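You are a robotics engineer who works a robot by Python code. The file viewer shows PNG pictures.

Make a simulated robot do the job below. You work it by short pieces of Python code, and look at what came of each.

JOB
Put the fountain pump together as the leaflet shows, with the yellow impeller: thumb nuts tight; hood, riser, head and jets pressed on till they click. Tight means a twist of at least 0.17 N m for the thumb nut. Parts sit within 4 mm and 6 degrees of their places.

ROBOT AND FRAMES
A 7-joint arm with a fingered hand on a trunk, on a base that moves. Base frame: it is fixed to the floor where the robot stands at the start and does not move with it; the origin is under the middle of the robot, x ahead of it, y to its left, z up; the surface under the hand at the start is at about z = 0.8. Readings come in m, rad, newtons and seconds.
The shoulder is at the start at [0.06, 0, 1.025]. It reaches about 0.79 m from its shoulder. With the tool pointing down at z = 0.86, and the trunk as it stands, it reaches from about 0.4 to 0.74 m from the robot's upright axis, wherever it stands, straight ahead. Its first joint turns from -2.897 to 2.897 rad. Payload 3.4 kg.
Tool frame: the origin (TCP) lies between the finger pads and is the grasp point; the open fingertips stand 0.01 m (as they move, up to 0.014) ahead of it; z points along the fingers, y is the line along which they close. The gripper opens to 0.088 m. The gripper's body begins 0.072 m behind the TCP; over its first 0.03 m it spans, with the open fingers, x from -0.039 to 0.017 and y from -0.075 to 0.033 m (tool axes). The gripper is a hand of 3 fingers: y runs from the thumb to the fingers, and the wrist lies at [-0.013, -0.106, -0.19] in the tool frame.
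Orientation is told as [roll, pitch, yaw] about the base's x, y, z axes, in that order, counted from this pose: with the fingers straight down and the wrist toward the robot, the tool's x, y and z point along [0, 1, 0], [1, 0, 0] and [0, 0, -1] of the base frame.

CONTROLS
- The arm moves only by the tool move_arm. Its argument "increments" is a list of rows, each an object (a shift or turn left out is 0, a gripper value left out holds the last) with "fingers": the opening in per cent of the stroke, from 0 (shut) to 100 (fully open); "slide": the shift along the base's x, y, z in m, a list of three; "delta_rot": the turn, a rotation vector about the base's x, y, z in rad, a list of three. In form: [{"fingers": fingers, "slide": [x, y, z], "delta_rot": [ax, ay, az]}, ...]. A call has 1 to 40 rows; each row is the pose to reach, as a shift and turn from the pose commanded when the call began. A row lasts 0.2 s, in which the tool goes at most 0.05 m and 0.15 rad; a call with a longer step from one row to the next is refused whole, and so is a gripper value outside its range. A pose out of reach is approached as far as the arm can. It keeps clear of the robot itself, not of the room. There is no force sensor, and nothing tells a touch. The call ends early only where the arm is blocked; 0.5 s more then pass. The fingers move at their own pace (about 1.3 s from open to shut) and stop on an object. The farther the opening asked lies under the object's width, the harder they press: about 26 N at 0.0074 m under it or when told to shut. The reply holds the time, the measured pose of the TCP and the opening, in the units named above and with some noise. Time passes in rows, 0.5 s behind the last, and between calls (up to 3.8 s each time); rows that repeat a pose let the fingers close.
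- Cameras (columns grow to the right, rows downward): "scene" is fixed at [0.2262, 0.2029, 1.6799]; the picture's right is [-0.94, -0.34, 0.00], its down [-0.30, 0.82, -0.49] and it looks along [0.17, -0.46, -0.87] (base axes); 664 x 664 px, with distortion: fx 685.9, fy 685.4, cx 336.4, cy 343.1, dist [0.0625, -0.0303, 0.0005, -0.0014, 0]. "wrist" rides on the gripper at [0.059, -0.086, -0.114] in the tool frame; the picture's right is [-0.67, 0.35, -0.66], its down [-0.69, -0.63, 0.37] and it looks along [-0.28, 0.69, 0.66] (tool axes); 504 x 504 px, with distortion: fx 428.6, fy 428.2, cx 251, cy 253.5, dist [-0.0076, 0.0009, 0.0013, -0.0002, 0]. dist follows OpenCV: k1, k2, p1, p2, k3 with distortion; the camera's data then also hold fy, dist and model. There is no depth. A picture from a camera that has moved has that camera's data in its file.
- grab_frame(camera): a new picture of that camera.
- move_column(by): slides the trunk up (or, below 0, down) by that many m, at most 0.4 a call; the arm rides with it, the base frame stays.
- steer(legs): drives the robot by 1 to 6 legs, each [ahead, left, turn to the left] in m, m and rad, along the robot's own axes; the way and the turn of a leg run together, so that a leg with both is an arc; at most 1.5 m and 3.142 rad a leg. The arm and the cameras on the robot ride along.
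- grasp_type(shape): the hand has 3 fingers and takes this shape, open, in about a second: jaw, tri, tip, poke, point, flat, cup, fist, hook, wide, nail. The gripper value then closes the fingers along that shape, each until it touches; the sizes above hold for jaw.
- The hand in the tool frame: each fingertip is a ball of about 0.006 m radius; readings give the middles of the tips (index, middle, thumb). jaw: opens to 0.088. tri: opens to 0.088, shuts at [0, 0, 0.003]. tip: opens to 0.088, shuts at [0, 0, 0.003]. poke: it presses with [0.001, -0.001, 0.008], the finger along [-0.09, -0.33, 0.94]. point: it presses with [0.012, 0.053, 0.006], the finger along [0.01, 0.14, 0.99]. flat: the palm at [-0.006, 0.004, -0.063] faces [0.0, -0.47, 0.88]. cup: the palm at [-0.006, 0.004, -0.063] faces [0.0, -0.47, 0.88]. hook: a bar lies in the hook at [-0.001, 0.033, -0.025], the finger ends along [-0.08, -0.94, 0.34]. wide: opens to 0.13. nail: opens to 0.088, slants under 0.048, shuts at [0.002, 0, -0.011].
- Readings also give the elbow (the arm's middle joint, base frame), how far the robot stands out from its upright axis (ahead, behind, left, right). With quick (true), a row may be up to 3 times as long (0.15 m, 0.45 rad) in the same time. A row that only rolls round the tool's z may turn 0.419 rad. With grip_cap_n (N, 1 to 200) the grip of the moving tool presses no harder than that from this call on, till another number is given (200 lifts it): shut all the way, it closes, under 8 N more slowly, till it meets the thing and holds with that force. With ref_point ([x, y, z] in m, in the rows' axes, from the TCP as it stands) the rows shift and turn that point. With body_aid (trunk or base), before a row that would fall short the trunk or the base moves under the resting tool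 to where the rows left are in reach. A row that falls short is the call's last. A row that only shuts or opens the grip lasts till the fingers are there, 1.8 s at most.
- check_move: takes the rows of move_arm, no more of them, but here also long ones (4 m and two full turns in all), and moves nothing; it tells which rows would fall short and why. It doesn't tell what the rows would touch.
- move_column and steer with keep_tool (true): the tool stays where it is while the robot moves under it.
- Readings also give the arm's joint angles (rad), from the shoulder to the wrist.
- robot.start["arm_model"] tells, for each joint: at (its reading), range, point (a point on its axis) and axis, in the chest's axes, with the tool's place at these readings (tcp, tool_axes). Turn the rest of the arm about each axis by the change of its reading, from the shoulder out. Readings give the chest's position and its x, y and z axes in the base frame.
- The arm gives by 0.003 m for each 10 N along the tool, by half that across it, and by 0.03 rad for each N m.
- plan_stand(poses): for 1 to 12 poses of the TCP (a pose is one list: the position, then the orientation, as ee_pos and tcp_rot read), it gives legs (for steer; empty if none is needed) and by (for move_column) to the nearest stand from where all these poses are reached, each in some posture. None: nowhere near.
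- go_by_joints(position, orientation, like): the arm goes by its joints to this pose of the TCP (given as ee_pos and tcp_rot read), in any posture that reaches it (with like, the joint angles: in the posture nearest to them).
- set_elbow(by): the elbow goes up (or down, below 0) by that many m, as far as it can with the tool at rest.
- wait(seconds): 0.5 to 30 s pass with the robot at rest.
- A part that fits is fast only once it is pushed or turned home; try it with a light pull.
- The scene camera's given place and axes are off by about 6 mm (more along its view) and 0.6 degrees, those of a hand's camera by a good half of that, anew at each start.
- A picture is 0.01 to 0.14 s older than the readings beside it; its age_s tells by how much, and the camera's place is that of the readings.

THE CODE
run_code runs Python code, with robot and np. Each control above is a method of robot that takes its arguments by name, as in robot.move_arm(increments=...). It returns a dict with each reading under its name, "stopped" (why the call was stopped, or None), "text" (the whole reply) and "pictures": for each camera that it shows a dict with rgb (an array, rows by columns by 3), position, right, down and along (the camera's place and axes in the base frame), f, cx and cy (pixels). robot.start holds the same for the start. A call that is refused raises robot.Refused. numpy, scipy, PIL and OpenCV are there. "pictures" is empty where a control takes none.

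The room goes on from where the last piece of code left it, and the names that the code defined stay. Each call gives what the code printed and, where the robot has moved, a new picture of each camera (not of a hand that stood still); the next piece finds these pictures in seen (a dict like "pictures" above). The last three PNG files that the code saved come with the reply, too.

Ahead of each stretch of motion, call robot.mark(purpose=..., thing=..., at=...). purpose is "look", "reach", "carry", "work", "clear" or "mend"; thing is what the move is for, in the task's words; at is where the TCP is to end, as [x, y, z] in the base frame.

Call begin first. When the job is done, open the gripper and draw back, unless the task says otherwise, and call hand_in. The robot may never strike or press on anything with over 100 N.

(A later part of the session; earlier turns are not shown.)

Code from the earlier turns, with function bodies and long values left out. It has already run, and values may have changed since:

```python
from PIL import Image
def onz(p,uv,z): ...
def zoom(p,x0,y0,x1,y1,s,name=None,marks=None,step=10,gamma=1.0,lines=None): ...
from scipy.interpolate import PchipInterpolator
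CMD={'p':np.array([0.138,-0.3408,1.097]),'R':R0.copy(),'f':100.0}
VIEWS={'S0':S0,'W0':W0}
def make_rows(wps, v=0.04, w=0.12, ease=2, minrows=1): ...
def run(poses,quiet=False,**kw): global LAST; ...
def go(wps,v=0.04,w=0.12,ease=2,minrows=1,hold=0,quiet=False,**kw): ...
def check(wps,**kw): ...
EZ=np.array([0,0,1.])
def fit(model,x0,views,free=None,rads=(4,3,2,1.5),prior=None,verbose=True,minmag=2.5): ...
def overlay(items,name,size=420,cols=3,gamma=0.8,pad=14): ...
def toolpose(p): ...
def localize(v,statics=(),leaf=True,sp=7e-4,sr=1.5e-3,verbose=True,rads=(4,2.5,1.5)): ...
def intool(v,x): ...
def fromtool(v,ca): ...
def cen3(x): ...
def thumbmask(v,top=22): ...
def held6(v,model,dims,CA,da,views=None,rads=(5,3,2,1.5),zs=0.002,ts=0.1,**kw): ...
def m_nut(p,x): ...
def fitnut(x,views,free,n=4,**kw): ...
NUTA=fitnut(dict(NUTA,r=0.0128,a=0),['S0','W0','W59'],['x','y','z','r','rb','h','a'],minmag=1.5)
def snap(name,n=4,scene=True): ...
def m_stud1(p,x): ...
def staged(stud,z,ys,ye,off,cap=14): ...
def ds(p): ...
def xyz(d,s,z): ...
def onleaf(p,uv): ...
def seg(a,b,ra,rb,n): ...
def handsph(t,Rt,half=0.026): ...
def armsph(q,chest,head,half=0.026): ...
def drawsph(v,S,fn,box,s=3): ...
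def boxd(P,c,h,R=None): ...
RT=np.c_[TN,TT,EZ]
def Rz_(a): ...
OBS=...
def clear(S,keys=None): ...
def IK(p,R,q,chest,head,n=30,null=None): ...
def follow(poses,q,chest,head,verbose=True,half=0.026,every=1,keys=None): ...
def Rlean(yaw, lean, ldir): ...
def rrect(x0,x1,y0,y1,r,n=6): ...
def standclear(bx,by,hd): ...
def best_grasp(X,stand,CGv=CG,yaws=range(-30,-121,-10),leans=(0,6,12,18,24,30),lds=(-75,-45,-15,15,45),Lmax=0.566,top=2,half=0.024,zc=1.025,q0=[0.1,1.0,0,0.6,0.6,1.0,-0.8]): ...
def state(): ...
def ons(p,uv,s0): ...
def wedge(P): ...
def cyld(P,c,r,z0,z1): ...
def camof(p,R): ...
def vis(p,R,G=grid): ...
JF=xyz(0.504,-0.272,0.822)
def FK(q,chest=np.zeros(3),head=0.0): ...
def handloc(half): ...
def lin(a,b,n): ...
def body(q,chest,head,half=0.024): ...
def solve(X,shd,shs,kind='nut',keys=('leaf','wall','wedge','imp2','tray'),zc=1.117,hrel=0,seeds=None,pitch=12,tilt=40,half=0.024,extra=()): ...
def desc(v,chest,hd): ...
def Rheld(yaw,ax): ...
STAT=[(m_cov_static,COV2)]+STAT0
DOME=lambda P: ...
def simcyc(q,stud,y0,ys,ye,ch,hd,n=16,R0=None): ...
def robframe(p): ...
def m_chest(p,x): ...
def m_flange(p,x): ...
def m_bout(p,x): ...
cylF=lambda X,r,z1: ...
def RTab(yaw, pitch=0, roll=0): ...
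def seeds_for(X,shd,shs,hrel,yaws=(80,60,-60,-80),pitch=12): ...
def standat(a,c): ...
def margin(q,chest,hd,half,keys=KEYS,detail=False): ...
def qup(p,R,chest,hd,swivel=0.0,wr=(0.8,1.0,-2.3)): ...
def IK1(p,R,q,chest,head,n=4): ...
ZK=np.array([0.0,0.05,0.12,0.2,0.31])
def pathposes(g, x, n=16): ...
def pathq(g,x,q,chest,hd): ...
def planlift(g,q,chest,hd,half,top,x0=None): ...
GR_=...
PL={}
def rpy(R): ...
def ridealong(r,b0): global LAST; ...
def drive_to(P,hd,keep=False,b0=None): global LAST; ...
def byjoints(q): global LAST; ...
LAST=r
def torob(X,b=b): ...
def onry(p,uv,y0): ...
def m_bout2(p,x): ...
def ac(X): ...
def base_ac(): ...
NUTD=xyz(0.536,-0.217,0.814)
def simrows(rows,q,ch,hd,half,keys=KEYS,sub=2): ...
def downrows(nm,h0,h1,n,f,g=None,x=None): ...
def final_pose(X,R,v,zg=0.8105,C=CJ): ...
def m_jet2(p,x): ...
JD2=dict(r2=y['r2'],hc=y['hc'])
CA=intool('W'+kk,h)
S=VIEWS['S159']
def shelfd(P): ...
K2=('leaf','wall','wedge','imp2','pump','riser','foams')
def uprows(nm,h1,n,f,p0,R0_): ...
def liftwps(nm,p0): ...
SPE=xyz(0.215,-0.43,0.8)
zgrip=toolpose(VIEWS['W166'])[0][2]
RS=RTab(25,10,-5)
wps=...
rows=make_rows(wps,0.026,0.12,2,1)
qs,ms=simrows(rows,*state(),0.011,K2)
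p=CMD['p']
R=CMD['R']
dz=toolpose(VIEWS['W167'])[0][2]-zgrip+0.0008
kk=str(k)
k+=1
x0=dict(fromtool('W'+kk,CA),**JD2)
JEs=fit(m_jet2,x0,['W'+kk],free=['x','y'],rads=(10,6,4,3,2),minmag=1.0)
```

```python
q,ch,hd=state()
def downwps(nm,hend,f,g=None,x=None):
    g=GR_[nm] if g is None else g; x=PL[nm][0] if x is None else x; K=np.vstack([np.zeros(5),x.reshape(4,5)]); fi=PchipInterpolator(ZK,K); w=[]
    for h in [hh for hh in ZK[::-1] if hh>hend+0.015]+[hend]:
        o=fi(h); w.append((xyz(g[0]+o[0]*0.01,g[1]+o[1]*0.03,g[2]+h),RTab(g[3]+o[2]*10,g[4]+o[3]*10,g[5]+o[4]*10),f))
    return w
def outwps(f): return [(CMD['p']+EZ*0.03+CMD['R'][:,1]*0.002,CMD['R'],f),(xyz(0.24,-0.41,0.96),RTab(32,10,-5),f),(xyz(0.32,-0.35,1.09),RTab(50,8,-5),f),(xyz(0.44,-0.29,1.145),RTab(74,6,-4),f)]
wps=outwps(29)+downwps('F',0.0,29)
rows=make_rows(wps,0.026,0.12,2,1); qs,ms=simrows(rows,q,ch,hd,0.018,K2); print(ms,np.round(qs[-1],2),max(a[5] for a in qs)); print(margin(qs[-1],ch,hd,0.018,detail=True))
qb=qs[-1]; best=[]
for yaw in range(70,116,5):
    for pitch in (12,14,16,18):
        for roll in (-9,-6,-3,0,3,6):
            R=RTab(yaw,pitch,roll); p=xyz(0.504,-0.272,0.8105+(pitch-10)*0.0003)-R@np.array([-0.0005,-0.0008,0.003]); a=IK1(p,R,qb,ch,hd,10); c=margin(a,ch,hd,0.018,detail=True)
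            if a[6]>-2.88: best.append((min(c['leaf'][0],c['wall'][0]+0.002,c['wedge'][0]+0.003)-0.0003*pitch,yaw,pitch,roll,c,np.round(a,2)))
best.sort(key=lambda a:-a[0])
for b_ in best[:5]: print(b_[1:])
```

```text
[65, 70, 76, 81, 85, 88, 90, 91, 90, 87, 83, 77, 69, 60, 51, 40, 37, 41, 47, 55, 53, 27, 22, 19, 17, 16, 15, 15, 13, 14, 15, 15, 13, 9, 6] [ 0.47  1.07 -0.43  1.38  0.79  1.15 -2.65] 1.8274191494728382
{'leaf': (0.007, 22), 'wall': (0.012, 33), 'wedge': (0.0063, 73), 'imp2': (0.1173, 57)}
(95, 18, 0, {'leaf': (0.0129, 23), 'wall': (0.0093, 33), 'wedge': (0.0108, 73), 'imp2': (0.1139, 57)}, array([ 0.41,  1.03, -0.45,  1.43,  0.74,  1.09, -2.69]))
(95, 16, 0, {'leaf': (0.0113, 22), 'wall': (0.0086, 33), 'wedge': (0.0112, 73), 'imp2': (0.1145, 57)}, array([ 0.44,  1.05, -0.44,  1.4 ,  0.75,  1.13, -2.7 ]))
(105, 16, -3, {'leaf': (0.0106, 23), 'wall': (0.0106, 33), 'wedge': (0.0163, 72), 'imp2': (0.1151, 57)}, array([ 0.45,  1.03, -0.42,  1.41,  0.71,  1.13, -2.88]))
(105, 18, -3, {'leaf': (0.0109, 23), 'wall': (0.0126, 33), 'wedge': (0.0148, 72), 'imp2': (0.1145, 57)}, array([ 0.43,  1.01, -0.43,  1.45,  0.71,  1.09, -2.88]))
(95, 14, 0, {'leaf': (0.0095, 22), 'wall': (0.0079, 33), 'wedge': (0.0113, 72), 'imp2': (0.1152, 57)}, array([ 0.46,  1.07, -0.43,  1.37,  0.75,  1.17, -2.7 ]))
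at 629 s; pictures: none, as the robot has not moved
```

```python
GR_['F']=np.array([0.5035,-0.271,0.8135,97,12,-0.5]); g=GR_['F']
a=IK1(xyz(*g[:3]),RTab(*g[3:]),qb,ch,hd,10); x,qs=planlift(g,a,ch,hd,0.018,(0.505,-0.272,76,4,-3)); PL['F']=(x,qs); print(np.round(x.reshape(4,5),1).tolist())
rows=make_rows(outwps(29)+downwps('F',0.0,29),0.026,0.12,2,1); qs,ms=simrows(rows,q,ch,hd,0.018,K2); print(ms,np.round(qs[-1],2),max(a[5] for a in qs),min(a[6] for a in qs)); print(margin(qs[-1],ch,hd,0.018,detail=True))
if min(ms)>=6 and max(a[5] for a in qs)<1.92 and min(a[6] for a in qs)>-2.93:
    robot.mark(purpose='reach',thing='second jet behind the leaflet',at=[float(a) for a in JF-EZ*0.009])
    go(outwps(29)+downwps('F',0.03,29),v=0.026)
    kk=str(k); k+=1; snap(kk,n=8); thumbmask('W'+kk,22); print(margin(*state(),0.018,detail=True))
    hj=fit(m_jet2,dict(JD2,x=JF[0],y=JF[1],z=0.822),['W'+kk],free=['x','y'],rads=(10,7,5,3,2),minmag=0.8); print(ds(cen3(hj)),intool('W'+kk,hj))
    overlay([('W'+kk,m_jet2,hj)],'a.png',size=700,pad=50,gamma=0.5)
```

```text
[[0.5, 0.2, 0.3, 0.3, -0.6], [1.2, 0.4, 0.9, 0.5, -0.7], [1.4, 0.4, 1.0, 0.4, -0.9], [0.9, 0.2, -0.2, -0.1, -0.7]]
[65, 70, 76, 81, 85, 88, 90, 91, 90, 88, 84, 78, 70, 61, 52, 41, 37, 41, 45, 52, 62, 36, 23, 19, 17, 16, 16, 15, 14, 13, 15, 17, 19, 13, 9, 7] [ 0.49  1.09 -0.41  1.33  0.75  1.21 -2.74] 1.7910097851996627 -2.845769335349071
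{'leaf': (0.0077, 22), 'wall': (0.0066, 33), 'wedge': (0.0136, 72), 'imp2': (0.1162, 57)}
t 636.3 ee [0.6762, -0.456, 0.8417] rot [-4.8 14.1 83.9] w 0.0263 cmd [ 0.6767 -0.4558  0.8435] stopped None q [0.476, 0.956, -0.417, 1.456, 0.742, 1.164, -2.82]
{'leaf': (0.0141, 24), 'wall': (0.0198, 33), 'wedge': (0.0121, 72), 'imp2': (0.1143, 57)}
{'x': (0.6733, 0.0), 'y': (-0.461, 0.0)} n 76 med 0.23
[ 0.5046 -0.2741  0.822 ] (array([0.003 , 0.0008, 0.0196]), array([-0.0812, -0.2434, -0.9665]))
at 636 s; pictures: scene, wrist, a.png
```

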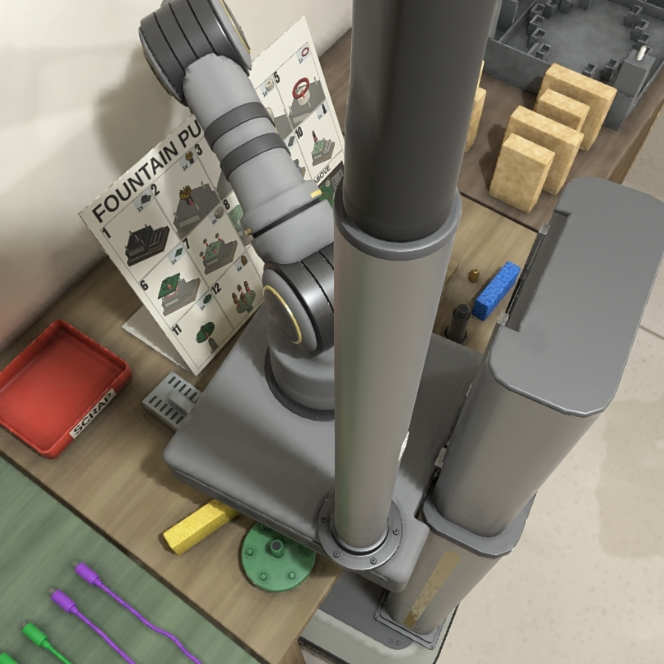

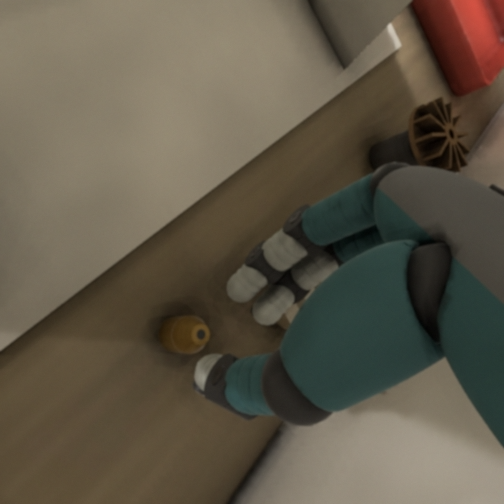

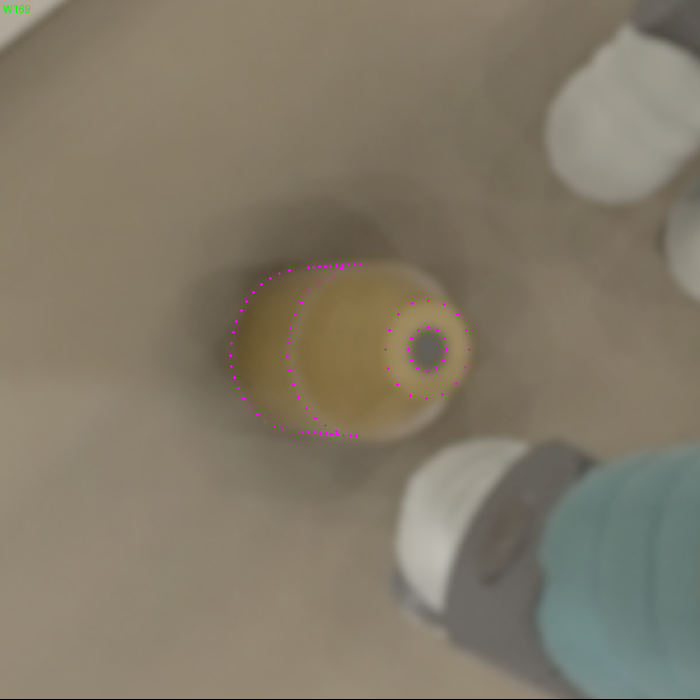

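```python
RF=RTab(96,12.5,-1.5); pf=final_pose(cen3(hj),RF,'W'+kk,zg=0.8105,C=np.array([0.0,-0.0008,0.003])); print(ds(pf))
rows=make_rows([(pf,RF,29)],0.009,0.04,1,1); qs,ms=simrows(rows,*state(),0.018); print(ms,margin(qs[-1],*state()[1:],0.018,detail=True))
run(rows)
kk=str(k); k+=1; snap(kk,n=8); thumbmask('W'+kk,22)
print(margin(*state(),0.018,detail=True))
hj=fit(m_jet2,hj,['W'+kk],free=['x','y'],rads=(5,3,2),minmag=0.8); print(ds(cen3(hj)),'grip point in tool',intool('W'+kk,dict(hj,z=0.8105)),toolpose(VIEWS['W'+kk])[0])
overlay([('W'+kk,m_jet2,hj)],'a.png',size=700,pad=50,gamma=0.5)
```

```text
[ 0.5052 -0.2714  0.8147]
[15, 14, 11, 8, 7] {'leaf': (0.0068, 22), 'wall': (0.0094, 33), 'wedge': (0.012, 72), 'imp2': (0.1165, 57)}
t 637.7 ee [0.6741, -0.4576, 0.8149] rot [-1.5 12.7 81.5] w 0.0263 cmd [ 0.6746 -0.4586  0.8147] stopped None q [0.499, 1.065, -0.407, 1.36, 0.749, 1.189, -2.744]
{'leaf': (0.0052, 22), 'wall': (0.0121, 33), 'wedge': (0.0091, 72), 'imp2': (0.117, 57)}
{'x': (0.6739, 0.0), 'y': (-0.4603, 0.0)} n 63 med 0.25
[ 0.505  -0.2732  0.822 ] grip point in tool (array([-0.0004, -0.0007,  0.0041]), array([-0.0255, -0.2197, -0.9752])) [ 0.6737 -0.4586  0.8143]
at 638 s; pictures: scene, wrist, a.png
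```

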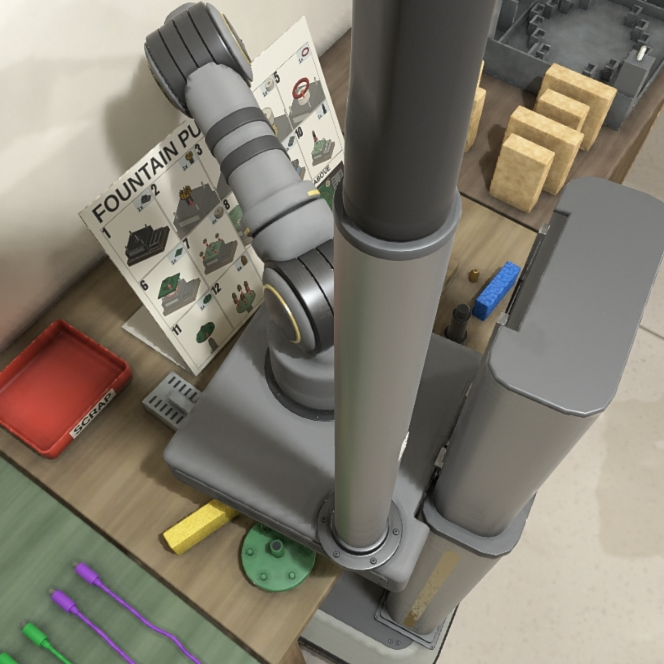

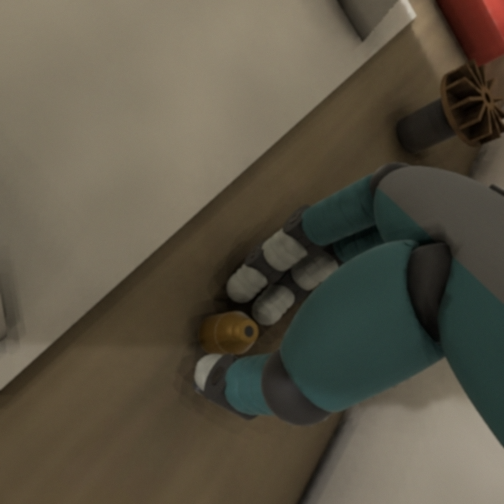

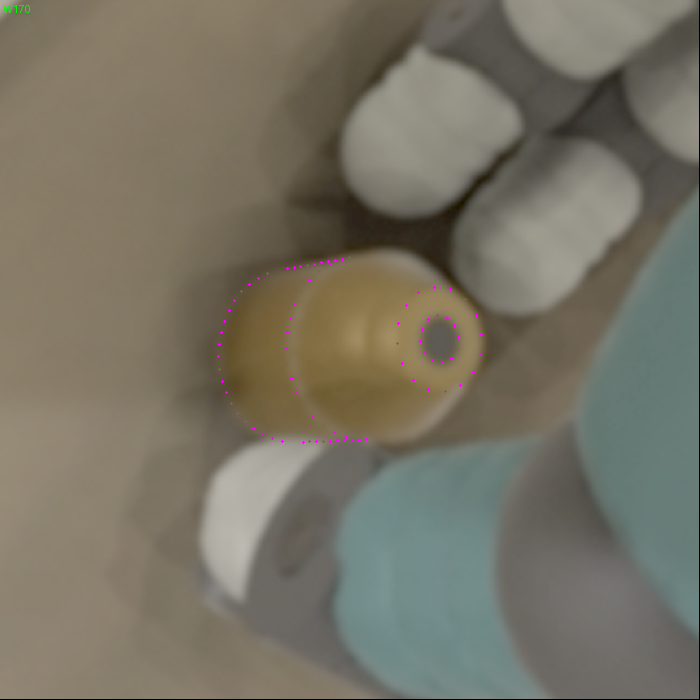

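```python
p=CMD['p']; R=CMD['R']
r=run([(p-EZ*0.0007,R,22),(p-EZ*0.0017,R,0),(p-EZ*0.0017,R,0),(p-EZ*0.0017,R,0)],grip_cap_n=5); print(r['fingertips'])
kk=str(k); k+=1; snap(kk,n=8); thumbmask('W'+kk,22); zgrip=toolpose(VIEWS['W'+kk])[0][2]; print(zgrip)
overlay([('W'+kk,m_jet2,hj)],'a.png',size=700,pad=40,gamma=0.5)
```

```text
t 639.9 ee [0.6743, -0.4585, 0.8139] rot [-1.6 12.5 81.4] w 0.0134 cmd [ 0.6746 -0.4586  0.813 ] stopped None q [0.501, 1.068, -0.405, 1.358, 0.749, 1.185, -2.747]
[[0.0059, 0.014, 0.0027], [-0.01, 0.0055, 0.003], [0.0002, -0.0159, 0.003]]
0.8136302057655991
at 640 s; pictures: scene, wrist, a.png
```

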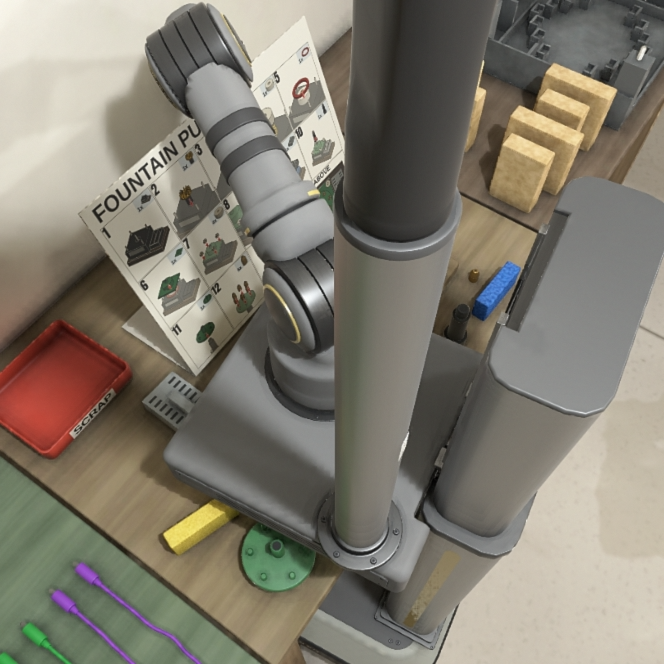

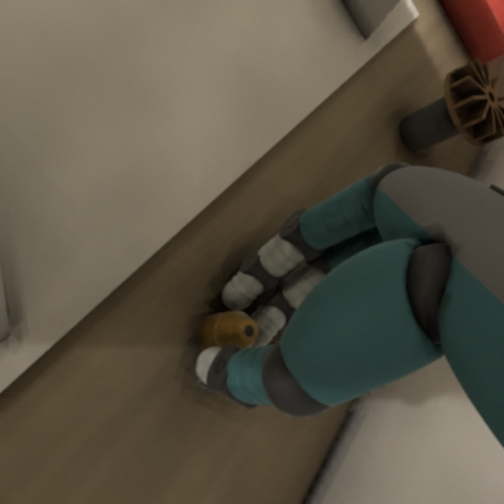

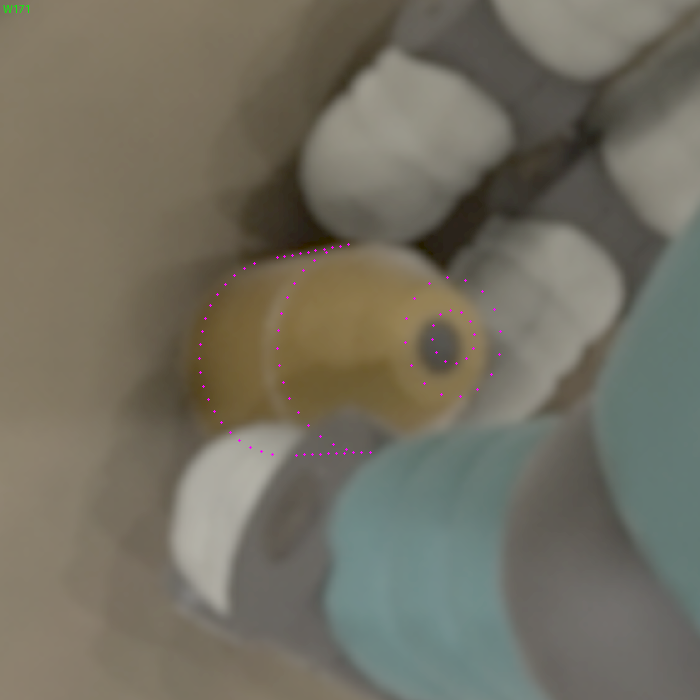

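```python
r=run([(CMD['p'],CMD['R'],0)]*2,grip_cap_n=8); print(r['fingertips'])
kk=str(k); k+=1; snap(kk,n=8); thumbmask('W'+kk,22); zgrip=toolpose(VIEWS['W'+kk])[0][2]; print(zgrip)
overlay([('W'+kk,m_jet2,hj)],'a.png',size=700,pad=40,gamma=0.5)
```

```text
t 640.9 ee [0.6742, -0.4585, 0.8138] rot [-1.6 12.5 81.4] w 0.0115 cmd [ 0.6746 -0.4586  0.813 ] stopped None q [0.501, 1.068, -0.405, 1.358, 0.749, 1.185, -2.747]
[[0.0051, 0.0121, 0.002], [-0.0086, 0.0048, 0.0017], [0.0012, -0.011, 0.0024]]
0.8135852514791733
at 641 s; pictures: scene, wrist, a.png
```

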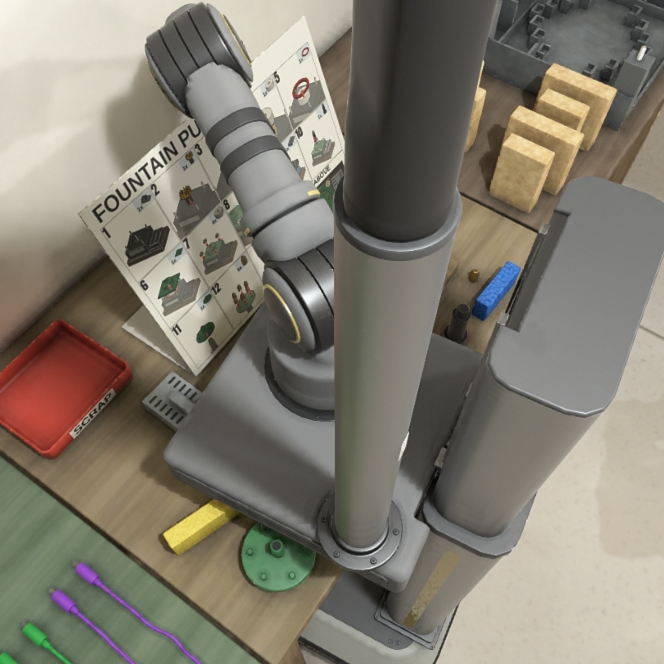

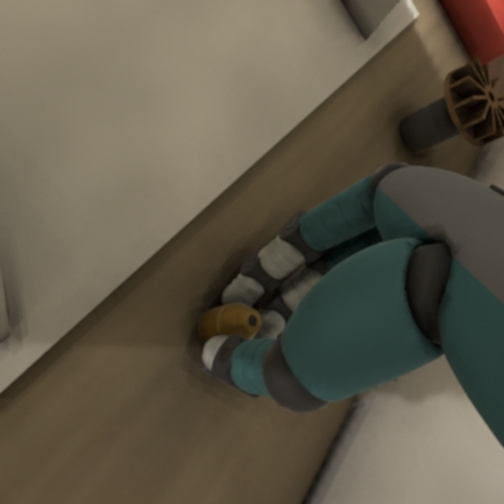

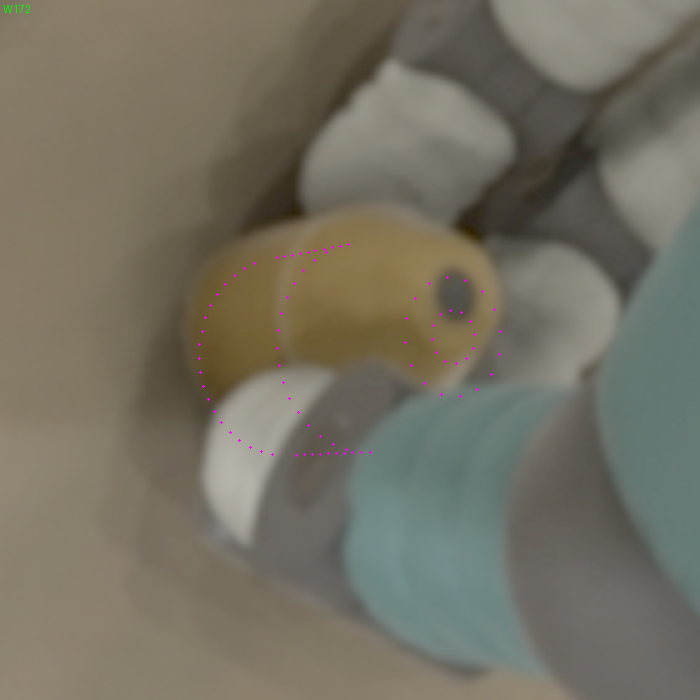

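```python
SPF=xyz(0.172,-0.428,0.8); robot.mark(purpose='carry',thing='second jet from behind the leaflet, to the free patch beside the pump',at=[float(a) for a in SPF+EZ*0.013])
h=fit(m_jet2,dict(hj,tx=0,ty=0,x=hj['x']-0.002,y=hj['y']+0.002),['W172'],free=['x','y','z','tx','ty'],rads=(6,4,3,2),minmag=0.8,prior={'z':(0.822,0.0003),'tx':(0,0.05),'ty':(0,0.05)}); CA=intool('W172',h); print(CA)
p0=CMD['p'].copy(); rows=uprows('F',0.02,3,0,p0,CMD['R']); run(rows)
kk=str(k); k+=1; snap(kk,n=8); thumbmask('W'+kk,22); print(LAST['fingertips'])
x0=dict(fromtool('W'+kk,CA),**JD2)
overlay([('W172',m_jet2,h),('W'+kk,m_jet2,x0)],'a.png',size=700,pad=30,gamma=0.5)
```

```text
{'x': (0.6726, 0.0003), 'y': (-0.4578, 0.0002), 'z': (0.8223, 0.0005), 'tx': (0.0538, 0.0062), 'ty': (0.0856, 0.0059)} n 56 med 0.17
(array([ 0.0007, -0.0003, -0.0089]), array([-0.067 , -0.1271, -0.9896]))
t 642.0 ee [0.6743, -0.4558, 0.8326] rot [-3.5 13.5 83.2] w 0.0066 cmd [ 0.6759 -0.4566  0.8334] stopped None q [0.473, 0.995, -0.429, 1.424, 0.752, 1.182, -2.801]
[[0.0063, 0.0113, 0.0039], [-0.0088, 0.0031, 0.0029], [0.0012, -0.011, 0.0024]]
at 642 s; pictures: scene, wrist, a.png
```

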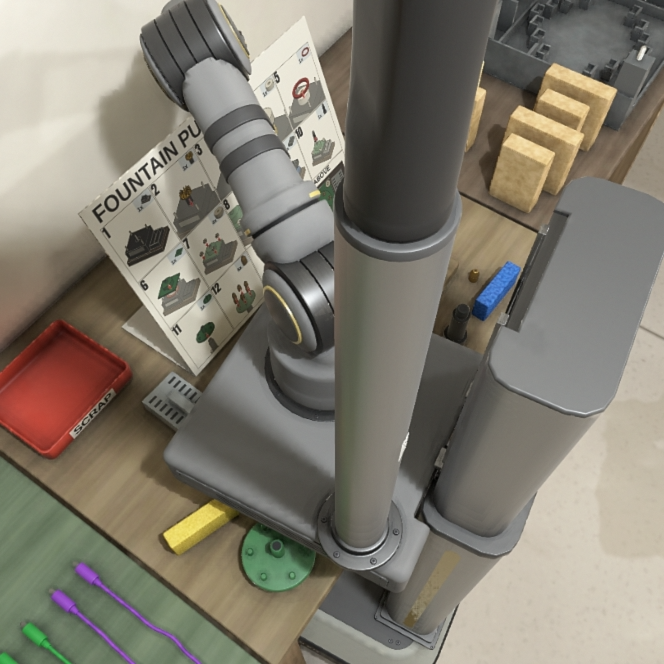

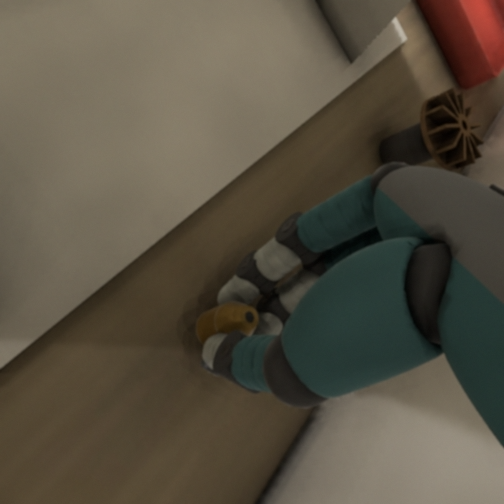

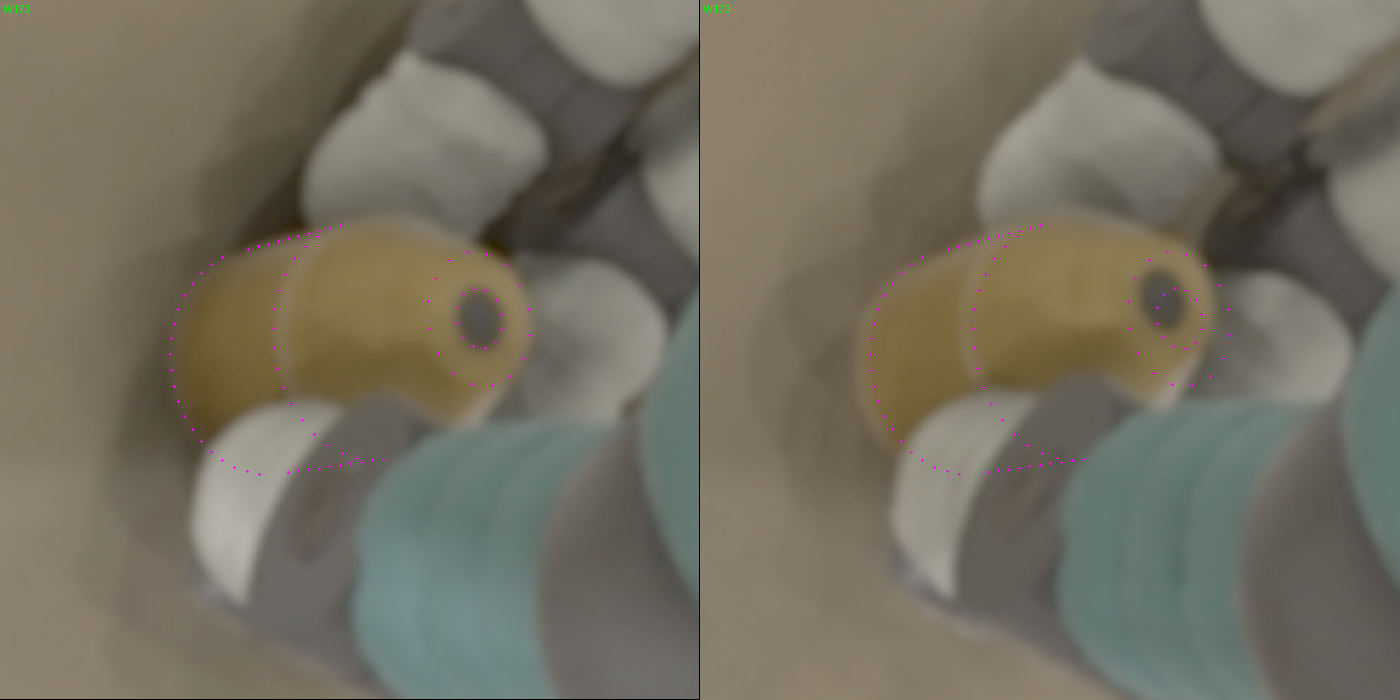

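```python
def holepx(v,guess):
    im=VIEWS[v]['rgb'].astype(float); y0,x0=int(guess[1])-9,int(guess[0])-9; P=im[y0:y0+19,x0:x0+19]; sat=(P[...,0]-P[...,2])/(P[...,0]+1); w=np.clip(0.3-sat,0,None)*(P[...,0]<P[...,0].max()*0.85); yy,xx=np.mgrid[:19,:19]; w*=((yy-9)**2+(xx-9)**2<36); return np.round([x0+(w*xx).sum()/w.sum(),y0+(w*yy).sum()/w.sum()],2)
print(holepx('W172',(251,320)),holepx('W173',(249,317)))
r=robot.wait(seconds=4); LAST=r; print(r['fingertips'])
kk=str(k); k+=1; snap(kk,n=8); thumbmask('W'+kk,22); print(holepx('W'+kk,(248,316)))
im=Image.new('RGB',(1400,700))
for i,v in enumerate(('W173','W'+kk)): im.paste(zoom(VIEWS[v],185,270,295,380,700/110,step=10,gamma=0.5),(700*i,0))
im.save('a.png')
```

```text
[252.25 320.18] [249.09 316.57]
[[0.006, 0.012, 0.0031], [-0.009, 0.0009, 0.0017], [0.0011, -0.0101, 0.0019]]
[250.19 315.52]
at 646 s; pictures: scene, wrist, a.png
```

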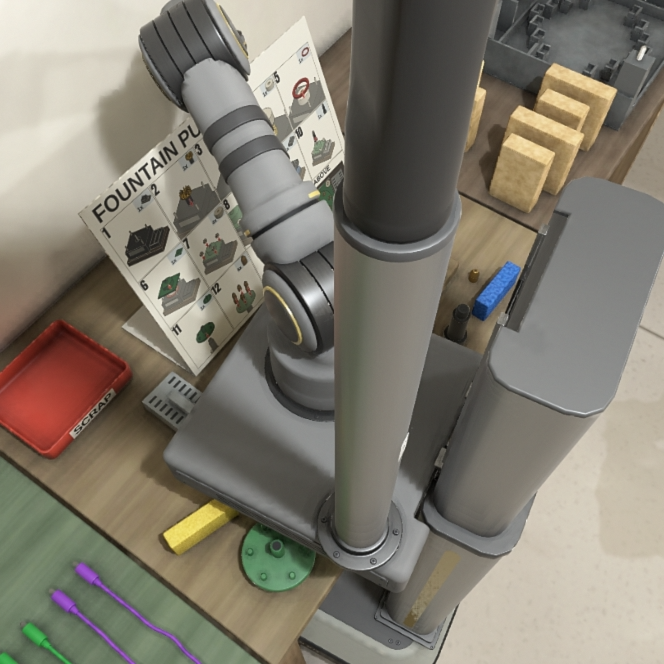

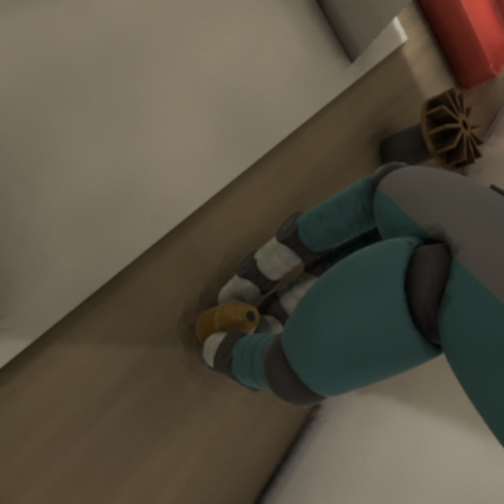

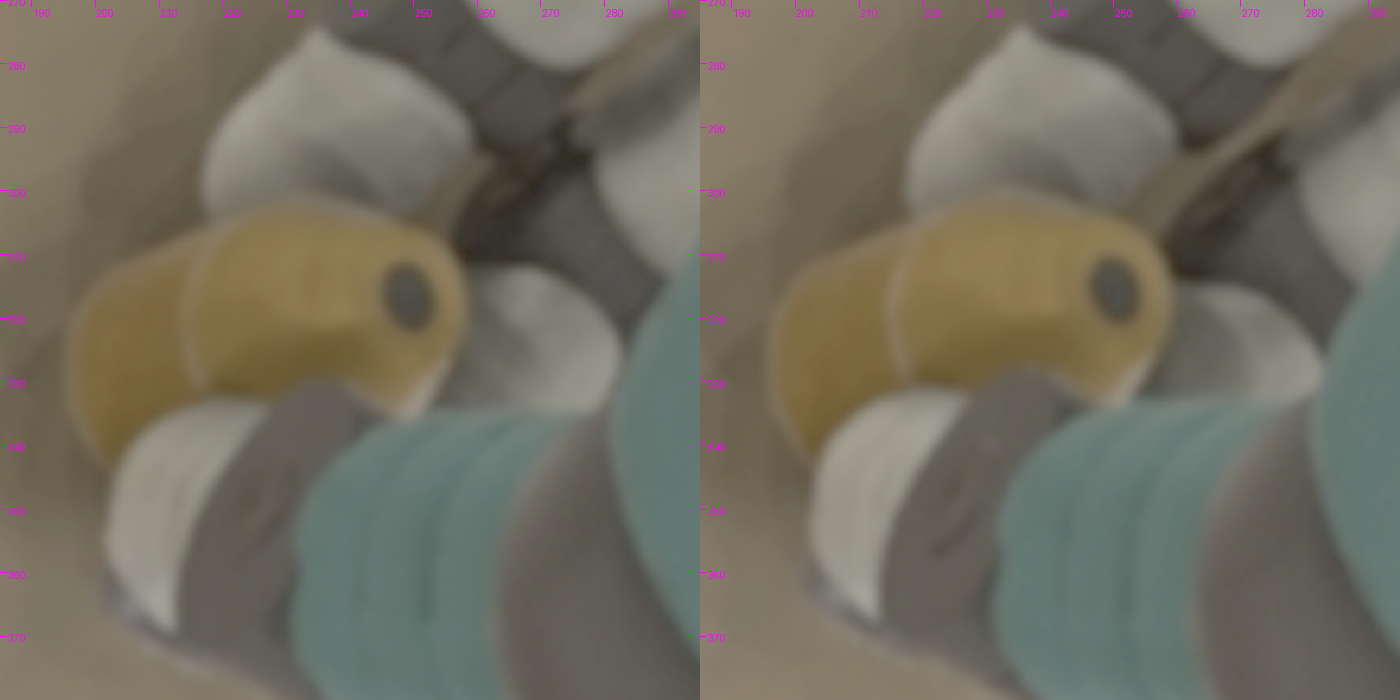

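```python
x0=dict(fromtool('W174',CA),**JD2); h,CA,_=held6('W174',m_jet2,JD2,CA,0,['W174'],rads=(4,3,2),minmag=0.8,zs=0.002,ts=0.1)
RS=Rheld(10,CA[1]); ps=SPF+EZ*0.830-EZ*0.8-RS@CA[0]; print(ps)
wps=liftwps('F',p0)+[(xyz(0.44,-0.29,1.145),RTab(74,6,-4),0),(xyz(0.30,-0.35,1.09),RTab(48,7,-4),0),(xyz(0.195,-0.415,0.94),Rheld(14,CA[1]),0),(ps,RS,0)]
rows=make_rows(wps,0.026,0.12,2,1); qs,ms=simrows(rows,*state(),0.011,K2); print(len(rows),ms,np.round(qs[-1],2),'max q6',max(a[5] for a in qs),'min q7',min(a[6] for a in qs))
if min(ms)>5 and min(a[6] for a in qs)>-2.95:
    run(rows)
    kk=str(k); k+=1; snap(kk,n=8); thumbmask('W'+kk,22); localize('W'+kk,STAT,sp=1e-3,sr=2e-3)
    h,CA,_=held6('W'+kk,m_jet2,JD2,CA,0,['W'+kk],rads=(4,3,2),minmag=0.8,zs=0.001,ts=0.1)
    overlay([('W'+kk,m_jet2,h)],'a.png',size=700,pad=30,gamma=0.6)
```

```text
{'x': (0.6718, 0.0), 'y': (-0.4544, 0.0), 'z': (0.8413, 0.0), 'tx': (-0.0143, 0.0), 'ty': (0.197, 0.0), 'a': (1.4532, 0.0)} n 57 med 0.18
in tool (array([ 0.0025,  0.0001, -0.0094]), array([-0.0246, -0.0453, -0.9987])) da deg 0.0
[ 0.3124 -0.5278  0.8206]
36 [15, 18, 17, 15, 14, 14, 15, 15, 16, 17, 19, 22, 31, 57, 54, 47, 43, 41, 47, 59, 70, 81, 93, 104, 112, 119, 125, 127, 121, 115, 104, 93, 82, 65, 56, 52] [ 1.3   1.05 -0.66  1.62  1.16  1.33 -2.81] max q6 1.8006140673608577 min q7 -2.855801549468553
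t 653.7 ee [0.3096, -0.5287, 0.8213] rot [-1.6  2.3  9.9] w 0.0044 cmd [ 0.3124 -0.5278  0.8206] stopped None q [1.312, 1.049, -0.653, 1.621, 1.154, 1.323, -2.812]
W175 leaf 6 edges 0 med 0.16 corr [ 0.   0.1 -0.3  0.  -0.3  0.3] sd [0.51 0.53 0.65] tool [ 0.3103 -0.5301  0.8217] tool-cmd mm [-2.1 -2.3  1. ] deg [-0.21 -0.18 -0.11]
{'x': (0.3106, 0.0), 'y': (-0.5273, 0.0), 'z': (0.8311, 0.0), 'tx': (0.0368, 0.0), 'ty': (0.0314, 0.0), 'a': (0.1719, 0.0)} n 55 med 0.23
in tool (array([ 0.0025,  0.0004, -0.0096]), array([-0.0042, -0.0012, -1.    ])) da deg 0.0
at 654 s; pictures: scene, wrist, a.png
```

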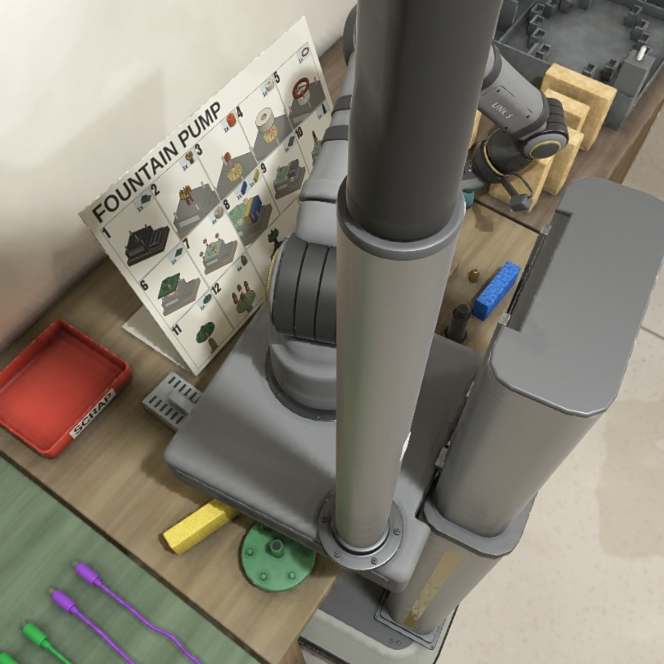

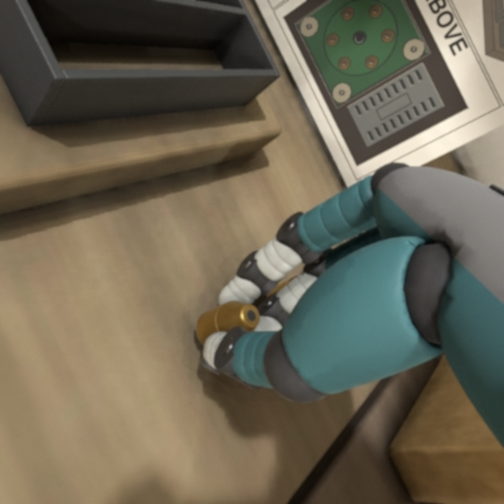

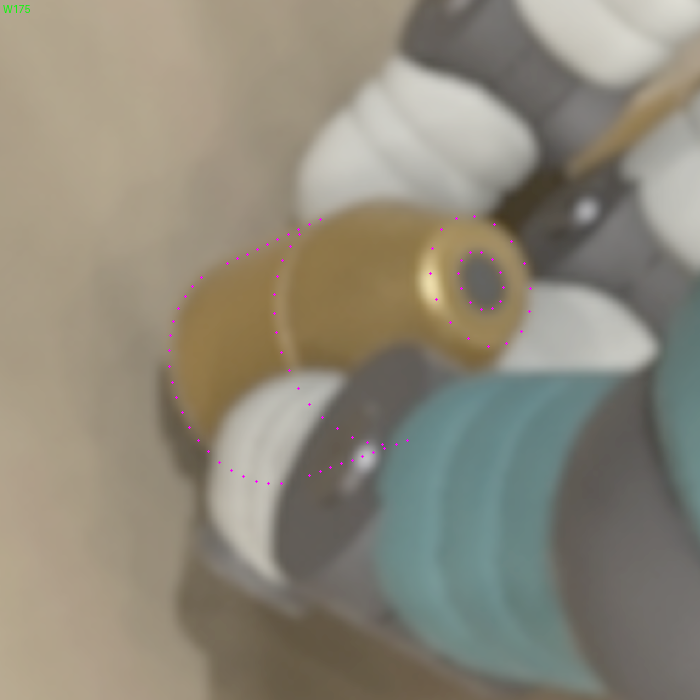

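```python
p=CMD['p']; R=CMD['R']; dz=h['z']-0.822+0.001
run([(p-EZ*dz*s,R,0) for s in (0.45,0.8,1.0)]+[(p-EZ*dz,R,f) for f in (18,29)])
kk=str(k); k+=1; snap(kk,n=6); thumbmask('W'+kk,22); localize('W'+kk,STAT,sp=1e-3,sr=2e-3)
JFs=fit(m_jet2,dict(JD2,x=h['x'],y=h['y'],z=0.822),['W'+kk],free=['x','y'],rads=(10,6,4,3,2),minmag=1.0); print(intool('W'+kk,dict(JFs,z=0.81)))
overlay([('W'+kk,m_jet2,JFs)],'a.png',size=700,pad=30,gamma=0.6)
q,ch,hd=state()
def outwps(f): return [(CMD['p']+EZ*0.035,CMD['R'],29),(xyz(0.205,-0.405,0.96),RTab(32,6,-3),f),(xyz(0.31,-0.33,1.09),RTab(52,7,-4),f),(xyz(0.44,-0.245,1.145),RTab(74,7,-5),f)]
rows=make_rows(outwps(39)+downwps('D',0.0,39),0.026,0.12,2,1); qs,ms=simrows(rows,q,ch,hd,0.024,K2); print(ms,np.round(qs[-1],2),max(a[5] for a in qs),min(a[6] for a in qs)); print(margin(qs[-1],ch,hd,0.024,detail=True))
qb=qs[-1]; best=[]
for yaw in range(70,106,5):
    for pitch in (4,6,8,10):
        for roll in (-9,-7,-5,-3,0):
            R=RTab(yaw,pitch,roll); p=NUTD-R@np.array([-0.001,-0.001,-0.001]); a=IK1(p,R,qb,ch,hd,10); c=margin(a,ch,hd,0.024,detail=True)
            if a[6]>-2.88: best.append((min(c['leaf'][0],c['wall'][0]+0.002)-0.0004*pitch,yaw,pitch,roll,c,np.round(a,2)))
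best.sort(key=lambda a:-a[0])
for b_ in best[:5]: print(b_[1:])
```

```text
t 656.0 ee [0.3092, -0.5274, 0.8119] rot [-1.6  2.3  9.9] w 0.0243 cmd [ 0.3124 -0.5278  0.8105] stopped None q [1.321, 1.07, -0.641, 1.616, 1.164, 1.309, -2.824]
W176 leaf 6 edges 0 med 0.21 corr [ 0.2 -0.3 -0.5 -0.5 -0.5  0.1] sd [0.51 0.53 0.66] tool [ 0.3102 -0.5287  0.8125] tool-cmd mm [-2.2 -0.9  1.9] deg [-0.23 -0.19 -0.06]
{'x': (0.3105, 0.0), 'y': (-0.5261, 0.0)} n 83 med 0.31
(array([0.0026, 0.0009, 0.0023]), array([-0.0291, -0.0428, -0.9987]))
[52, 59, 75, 86, 96, 105, 107, 112, 117, 111, 105, 97, 88, 77, 66, 56, 44, 37, 38, 42, 49, 58, 52, 25, 19, 16, 15, 13, 13, 12, 12, 13, 13, 14, 11, 9, 9] [ 0.42  0.99 -0.36  1.5   0.94  1.03 -2.59] 1.666837456565548 -2.8113804378777743
{'leaf': (0.0105, 22), 'wall': (0.0088, 33), 'wedge': (0.0118, 73), 'imp2': (0.0608, 48)}
(75, 10, -3, {'leaf': (0.01, 22), 'wall': (0.009, 33), 'wedge': (0.0106, 73), 'imp2': (0.0606, 48)}, array([ 0.41,  0.99, -0.37,  1.51,  0.96,  1.03, -2.5 ]))
(80, 10, -5, {'leaf': (0.0097, 22), 'wall': (0.0095, 33), 'wedge': (0.0108, 73), 'imp2': (0.0597, 48)}, array([ 0.42,  0.99, -0.36,  1.51,  0.95,  1.03, -2.59]))
(70, 8, 0, {'leaf': (0.0084, 22), 'wall': (0.0081, 33), 'wedge': (0.0111, 73), 'imp2': (0.063, 48)}, array([ 0.43,  1.02, -0.38,  1.47,  0.99,  1.07, -2.4 ]))
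(85, 10, -7, {'leaf': (0.0091, 22), 'wall': (0.0101, 33), 'wedge': (0.0117, 73), 'imp2': (0.0596, 48)}, array([ 0.43,  0.99, -0.35,  1.51,  0.93,  1.04, -2.68]))
(80, 6, -3, {'leaf': (0.0076, 22), 'wall': (0.0055, 33), 'wedge': (0.0126, 73), 'imp2': (0.0613, 48)}, array([ 0.46,  1.04, -0.35,  1.43,  0.94,  1.12, -2.56]))
at 656 s; pictures: scene, wrist, a.png
```

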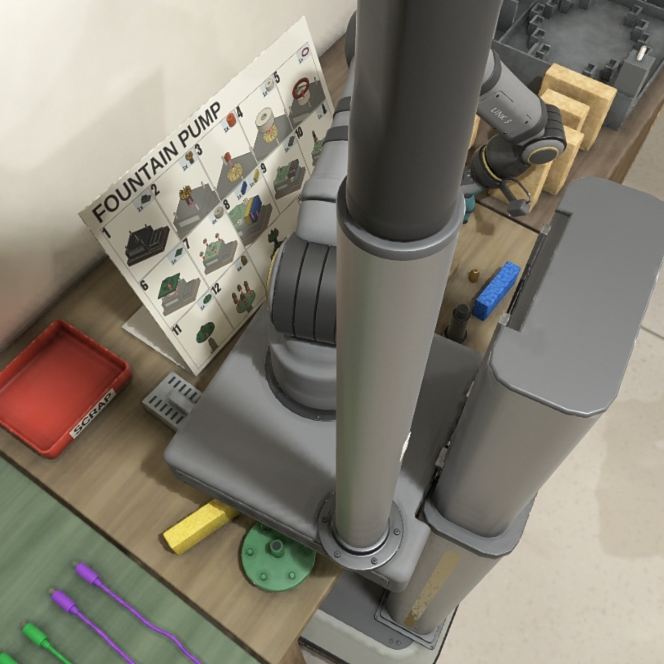

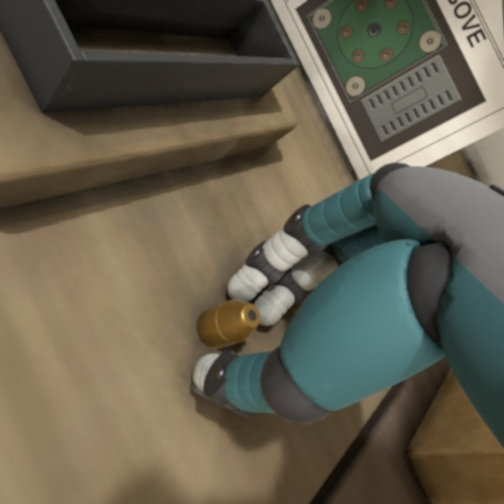

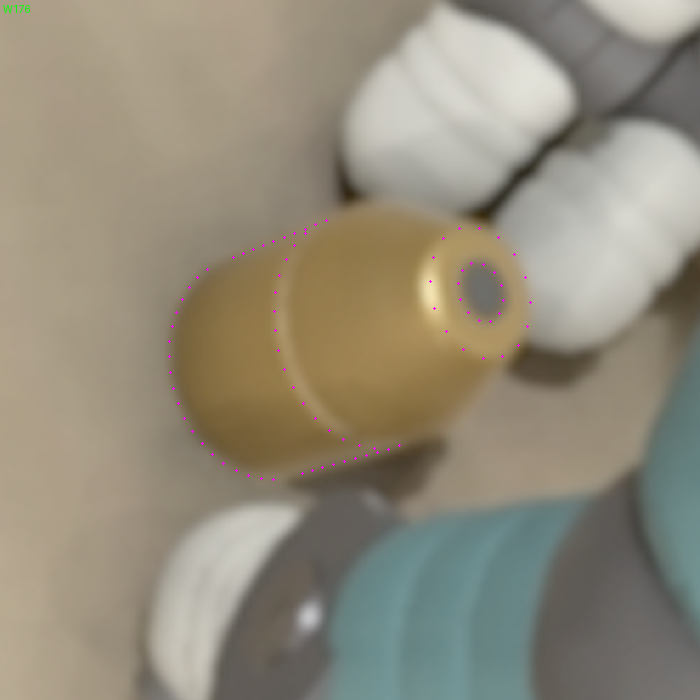

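```python
robot.mark(purpose='reach',thing='fourth thumb nut',at=[float(a) for a in NUTD])
go(outwps(39)+downwps('D',0.03,39),v=0.026,grip_cap_n=10)
kk=str(k); k+=1; snap(kk,n=8); thumbmask('W'+kk,22); print(margin(*state(),0.024,detail=True))
hd_=fitnut(dict(NUTA,x=NUTD[0],y=NUTD[1],z=0.814,a=0),['W'+kk],['x','y','a'],n=4,minmag=1.2,rads=(8,5,3,2,1.5)); print(ds(cen3(hd_)),intool('W'+kk,hd_))
overlay([('W'+kk,m_nut,hd_)],'a.png',size=700,pad=40,gamma=0.5)
RD=RTab(75,8.5,-2.5); pd=final_pose(cen3(hd_),RD,'W'+kk,zg=0.814,C=np.array([-0.001,-0.001,-0.0003])); print(ds(pd))
rows=make_rows([(pd,RD,39)],0.009,0.04,1,1); qs,ms=simrows(rows,*state(),0.024); print(ms,margin(qs[-1],*state()[1:],0.024,detail=True))
```

```text
t 663.7 ee [0.7156, -0.4131, 0.8461] rot [-8.6 13.2 70.2] w 0.0332 cmd [ 0.719 -0.413  0.844] stopped None q [0.396, 0.866, -0.368, 1.599, 0.885, 1.005, -2.663]
{'leaf': (0.0208, 25), 'wall': (0.0149, 33), 'wedge': (0.0165, 73), 'imp2': (0.0607, 48)}
{'x': 0.7171, 'y': -0.4142, 'a': 0.3777} a deg 21.6 score 0.246
[ 0.535  -0.2176  0.814 ] (array([0.0041, 0.0076, 0.0305]), array([-0.1448, -0.2276, -0.9629]))
[ 0.5357 -0.2151  0.8123]
[13, 12, 11, 10, 9, 9, 8] {'leaf': (0.0088, 22), 'wall': (0.0084, 33), 'wedge': (0.0107, 73), 'imp2': (0.0604, 48)}
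at 664 s; pictures: scene, wrist, a.png
```

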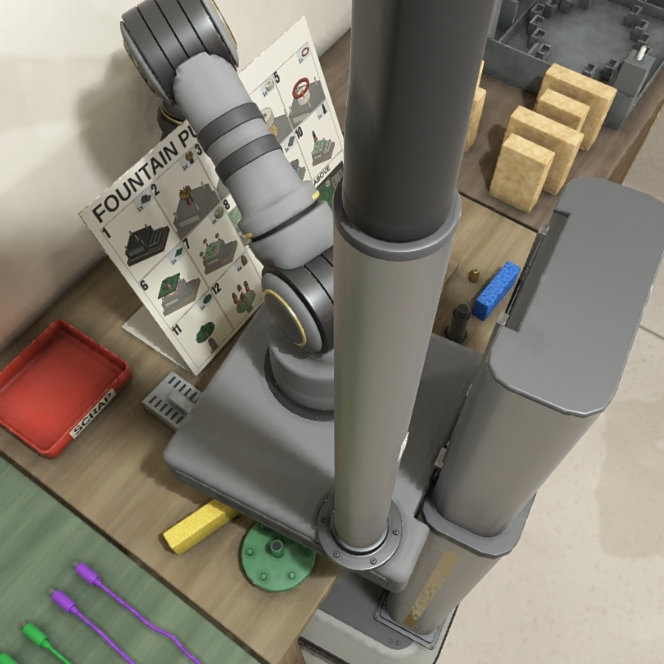

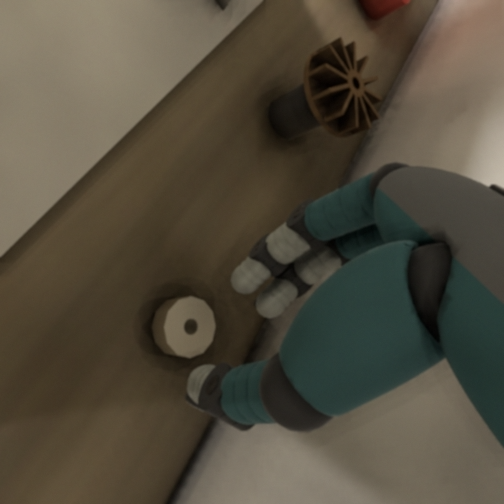

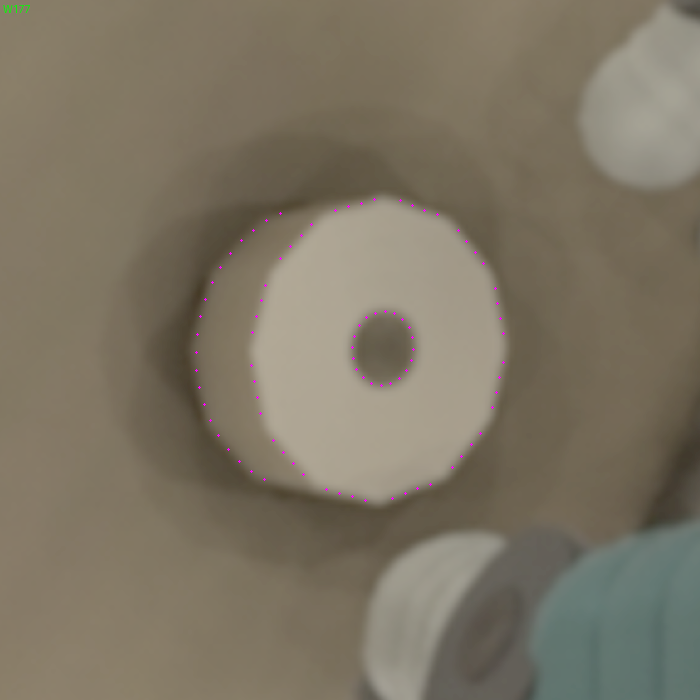

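```python
run(rows)
kk=str(k); k+=1; snap(kk,n=8); thumbmask('W'+kk,22); print(margin(*state(),0.024,detail=True))
hd_=fitnut(dict(hd_),['W'+kk],['x','y','a'],n=4,minmag=1.0,rads=(5,3,2,1.5)); ci=intool('W'+kk,hd_); print(ds(cen3(hd_)),ci,toolpose(VIEWS['W'+kk])[0])
overlay([('W'+kk,m_nut,hd_)],'a.png',size=700,pad=40,gamma=0.5)
```

```text
t 665.4 ee [0.7161, -0.4115, 0.8142] rot [-2.4  8.5 60.2] w 0.0334 cmd [ 0.7184 -0.4119  0.8123] stopped None q [0.443, 0.997, -0.349, 1.496, 0.951, 1.042, -2.491]
{'leaf': (0.0085, 22), 'wall': (0.0099, 33), 'wedge': (0.0095, 73), 'imp2': (0.0615, 48)}
{'x': 0.7173, 'y': -0.4139, 'a': 0.3948} a deg 22.6 score 0.396
[ 0.5351 -0.2173  0.814 ] (array([-0.0018, -0.0005,  0.0001]), array([-0.0432, -0.1499, -0.9878])) [ 0.716  -0.4126  0.814 ]
at 665 s; pictures: scene, wrist, a.png
```

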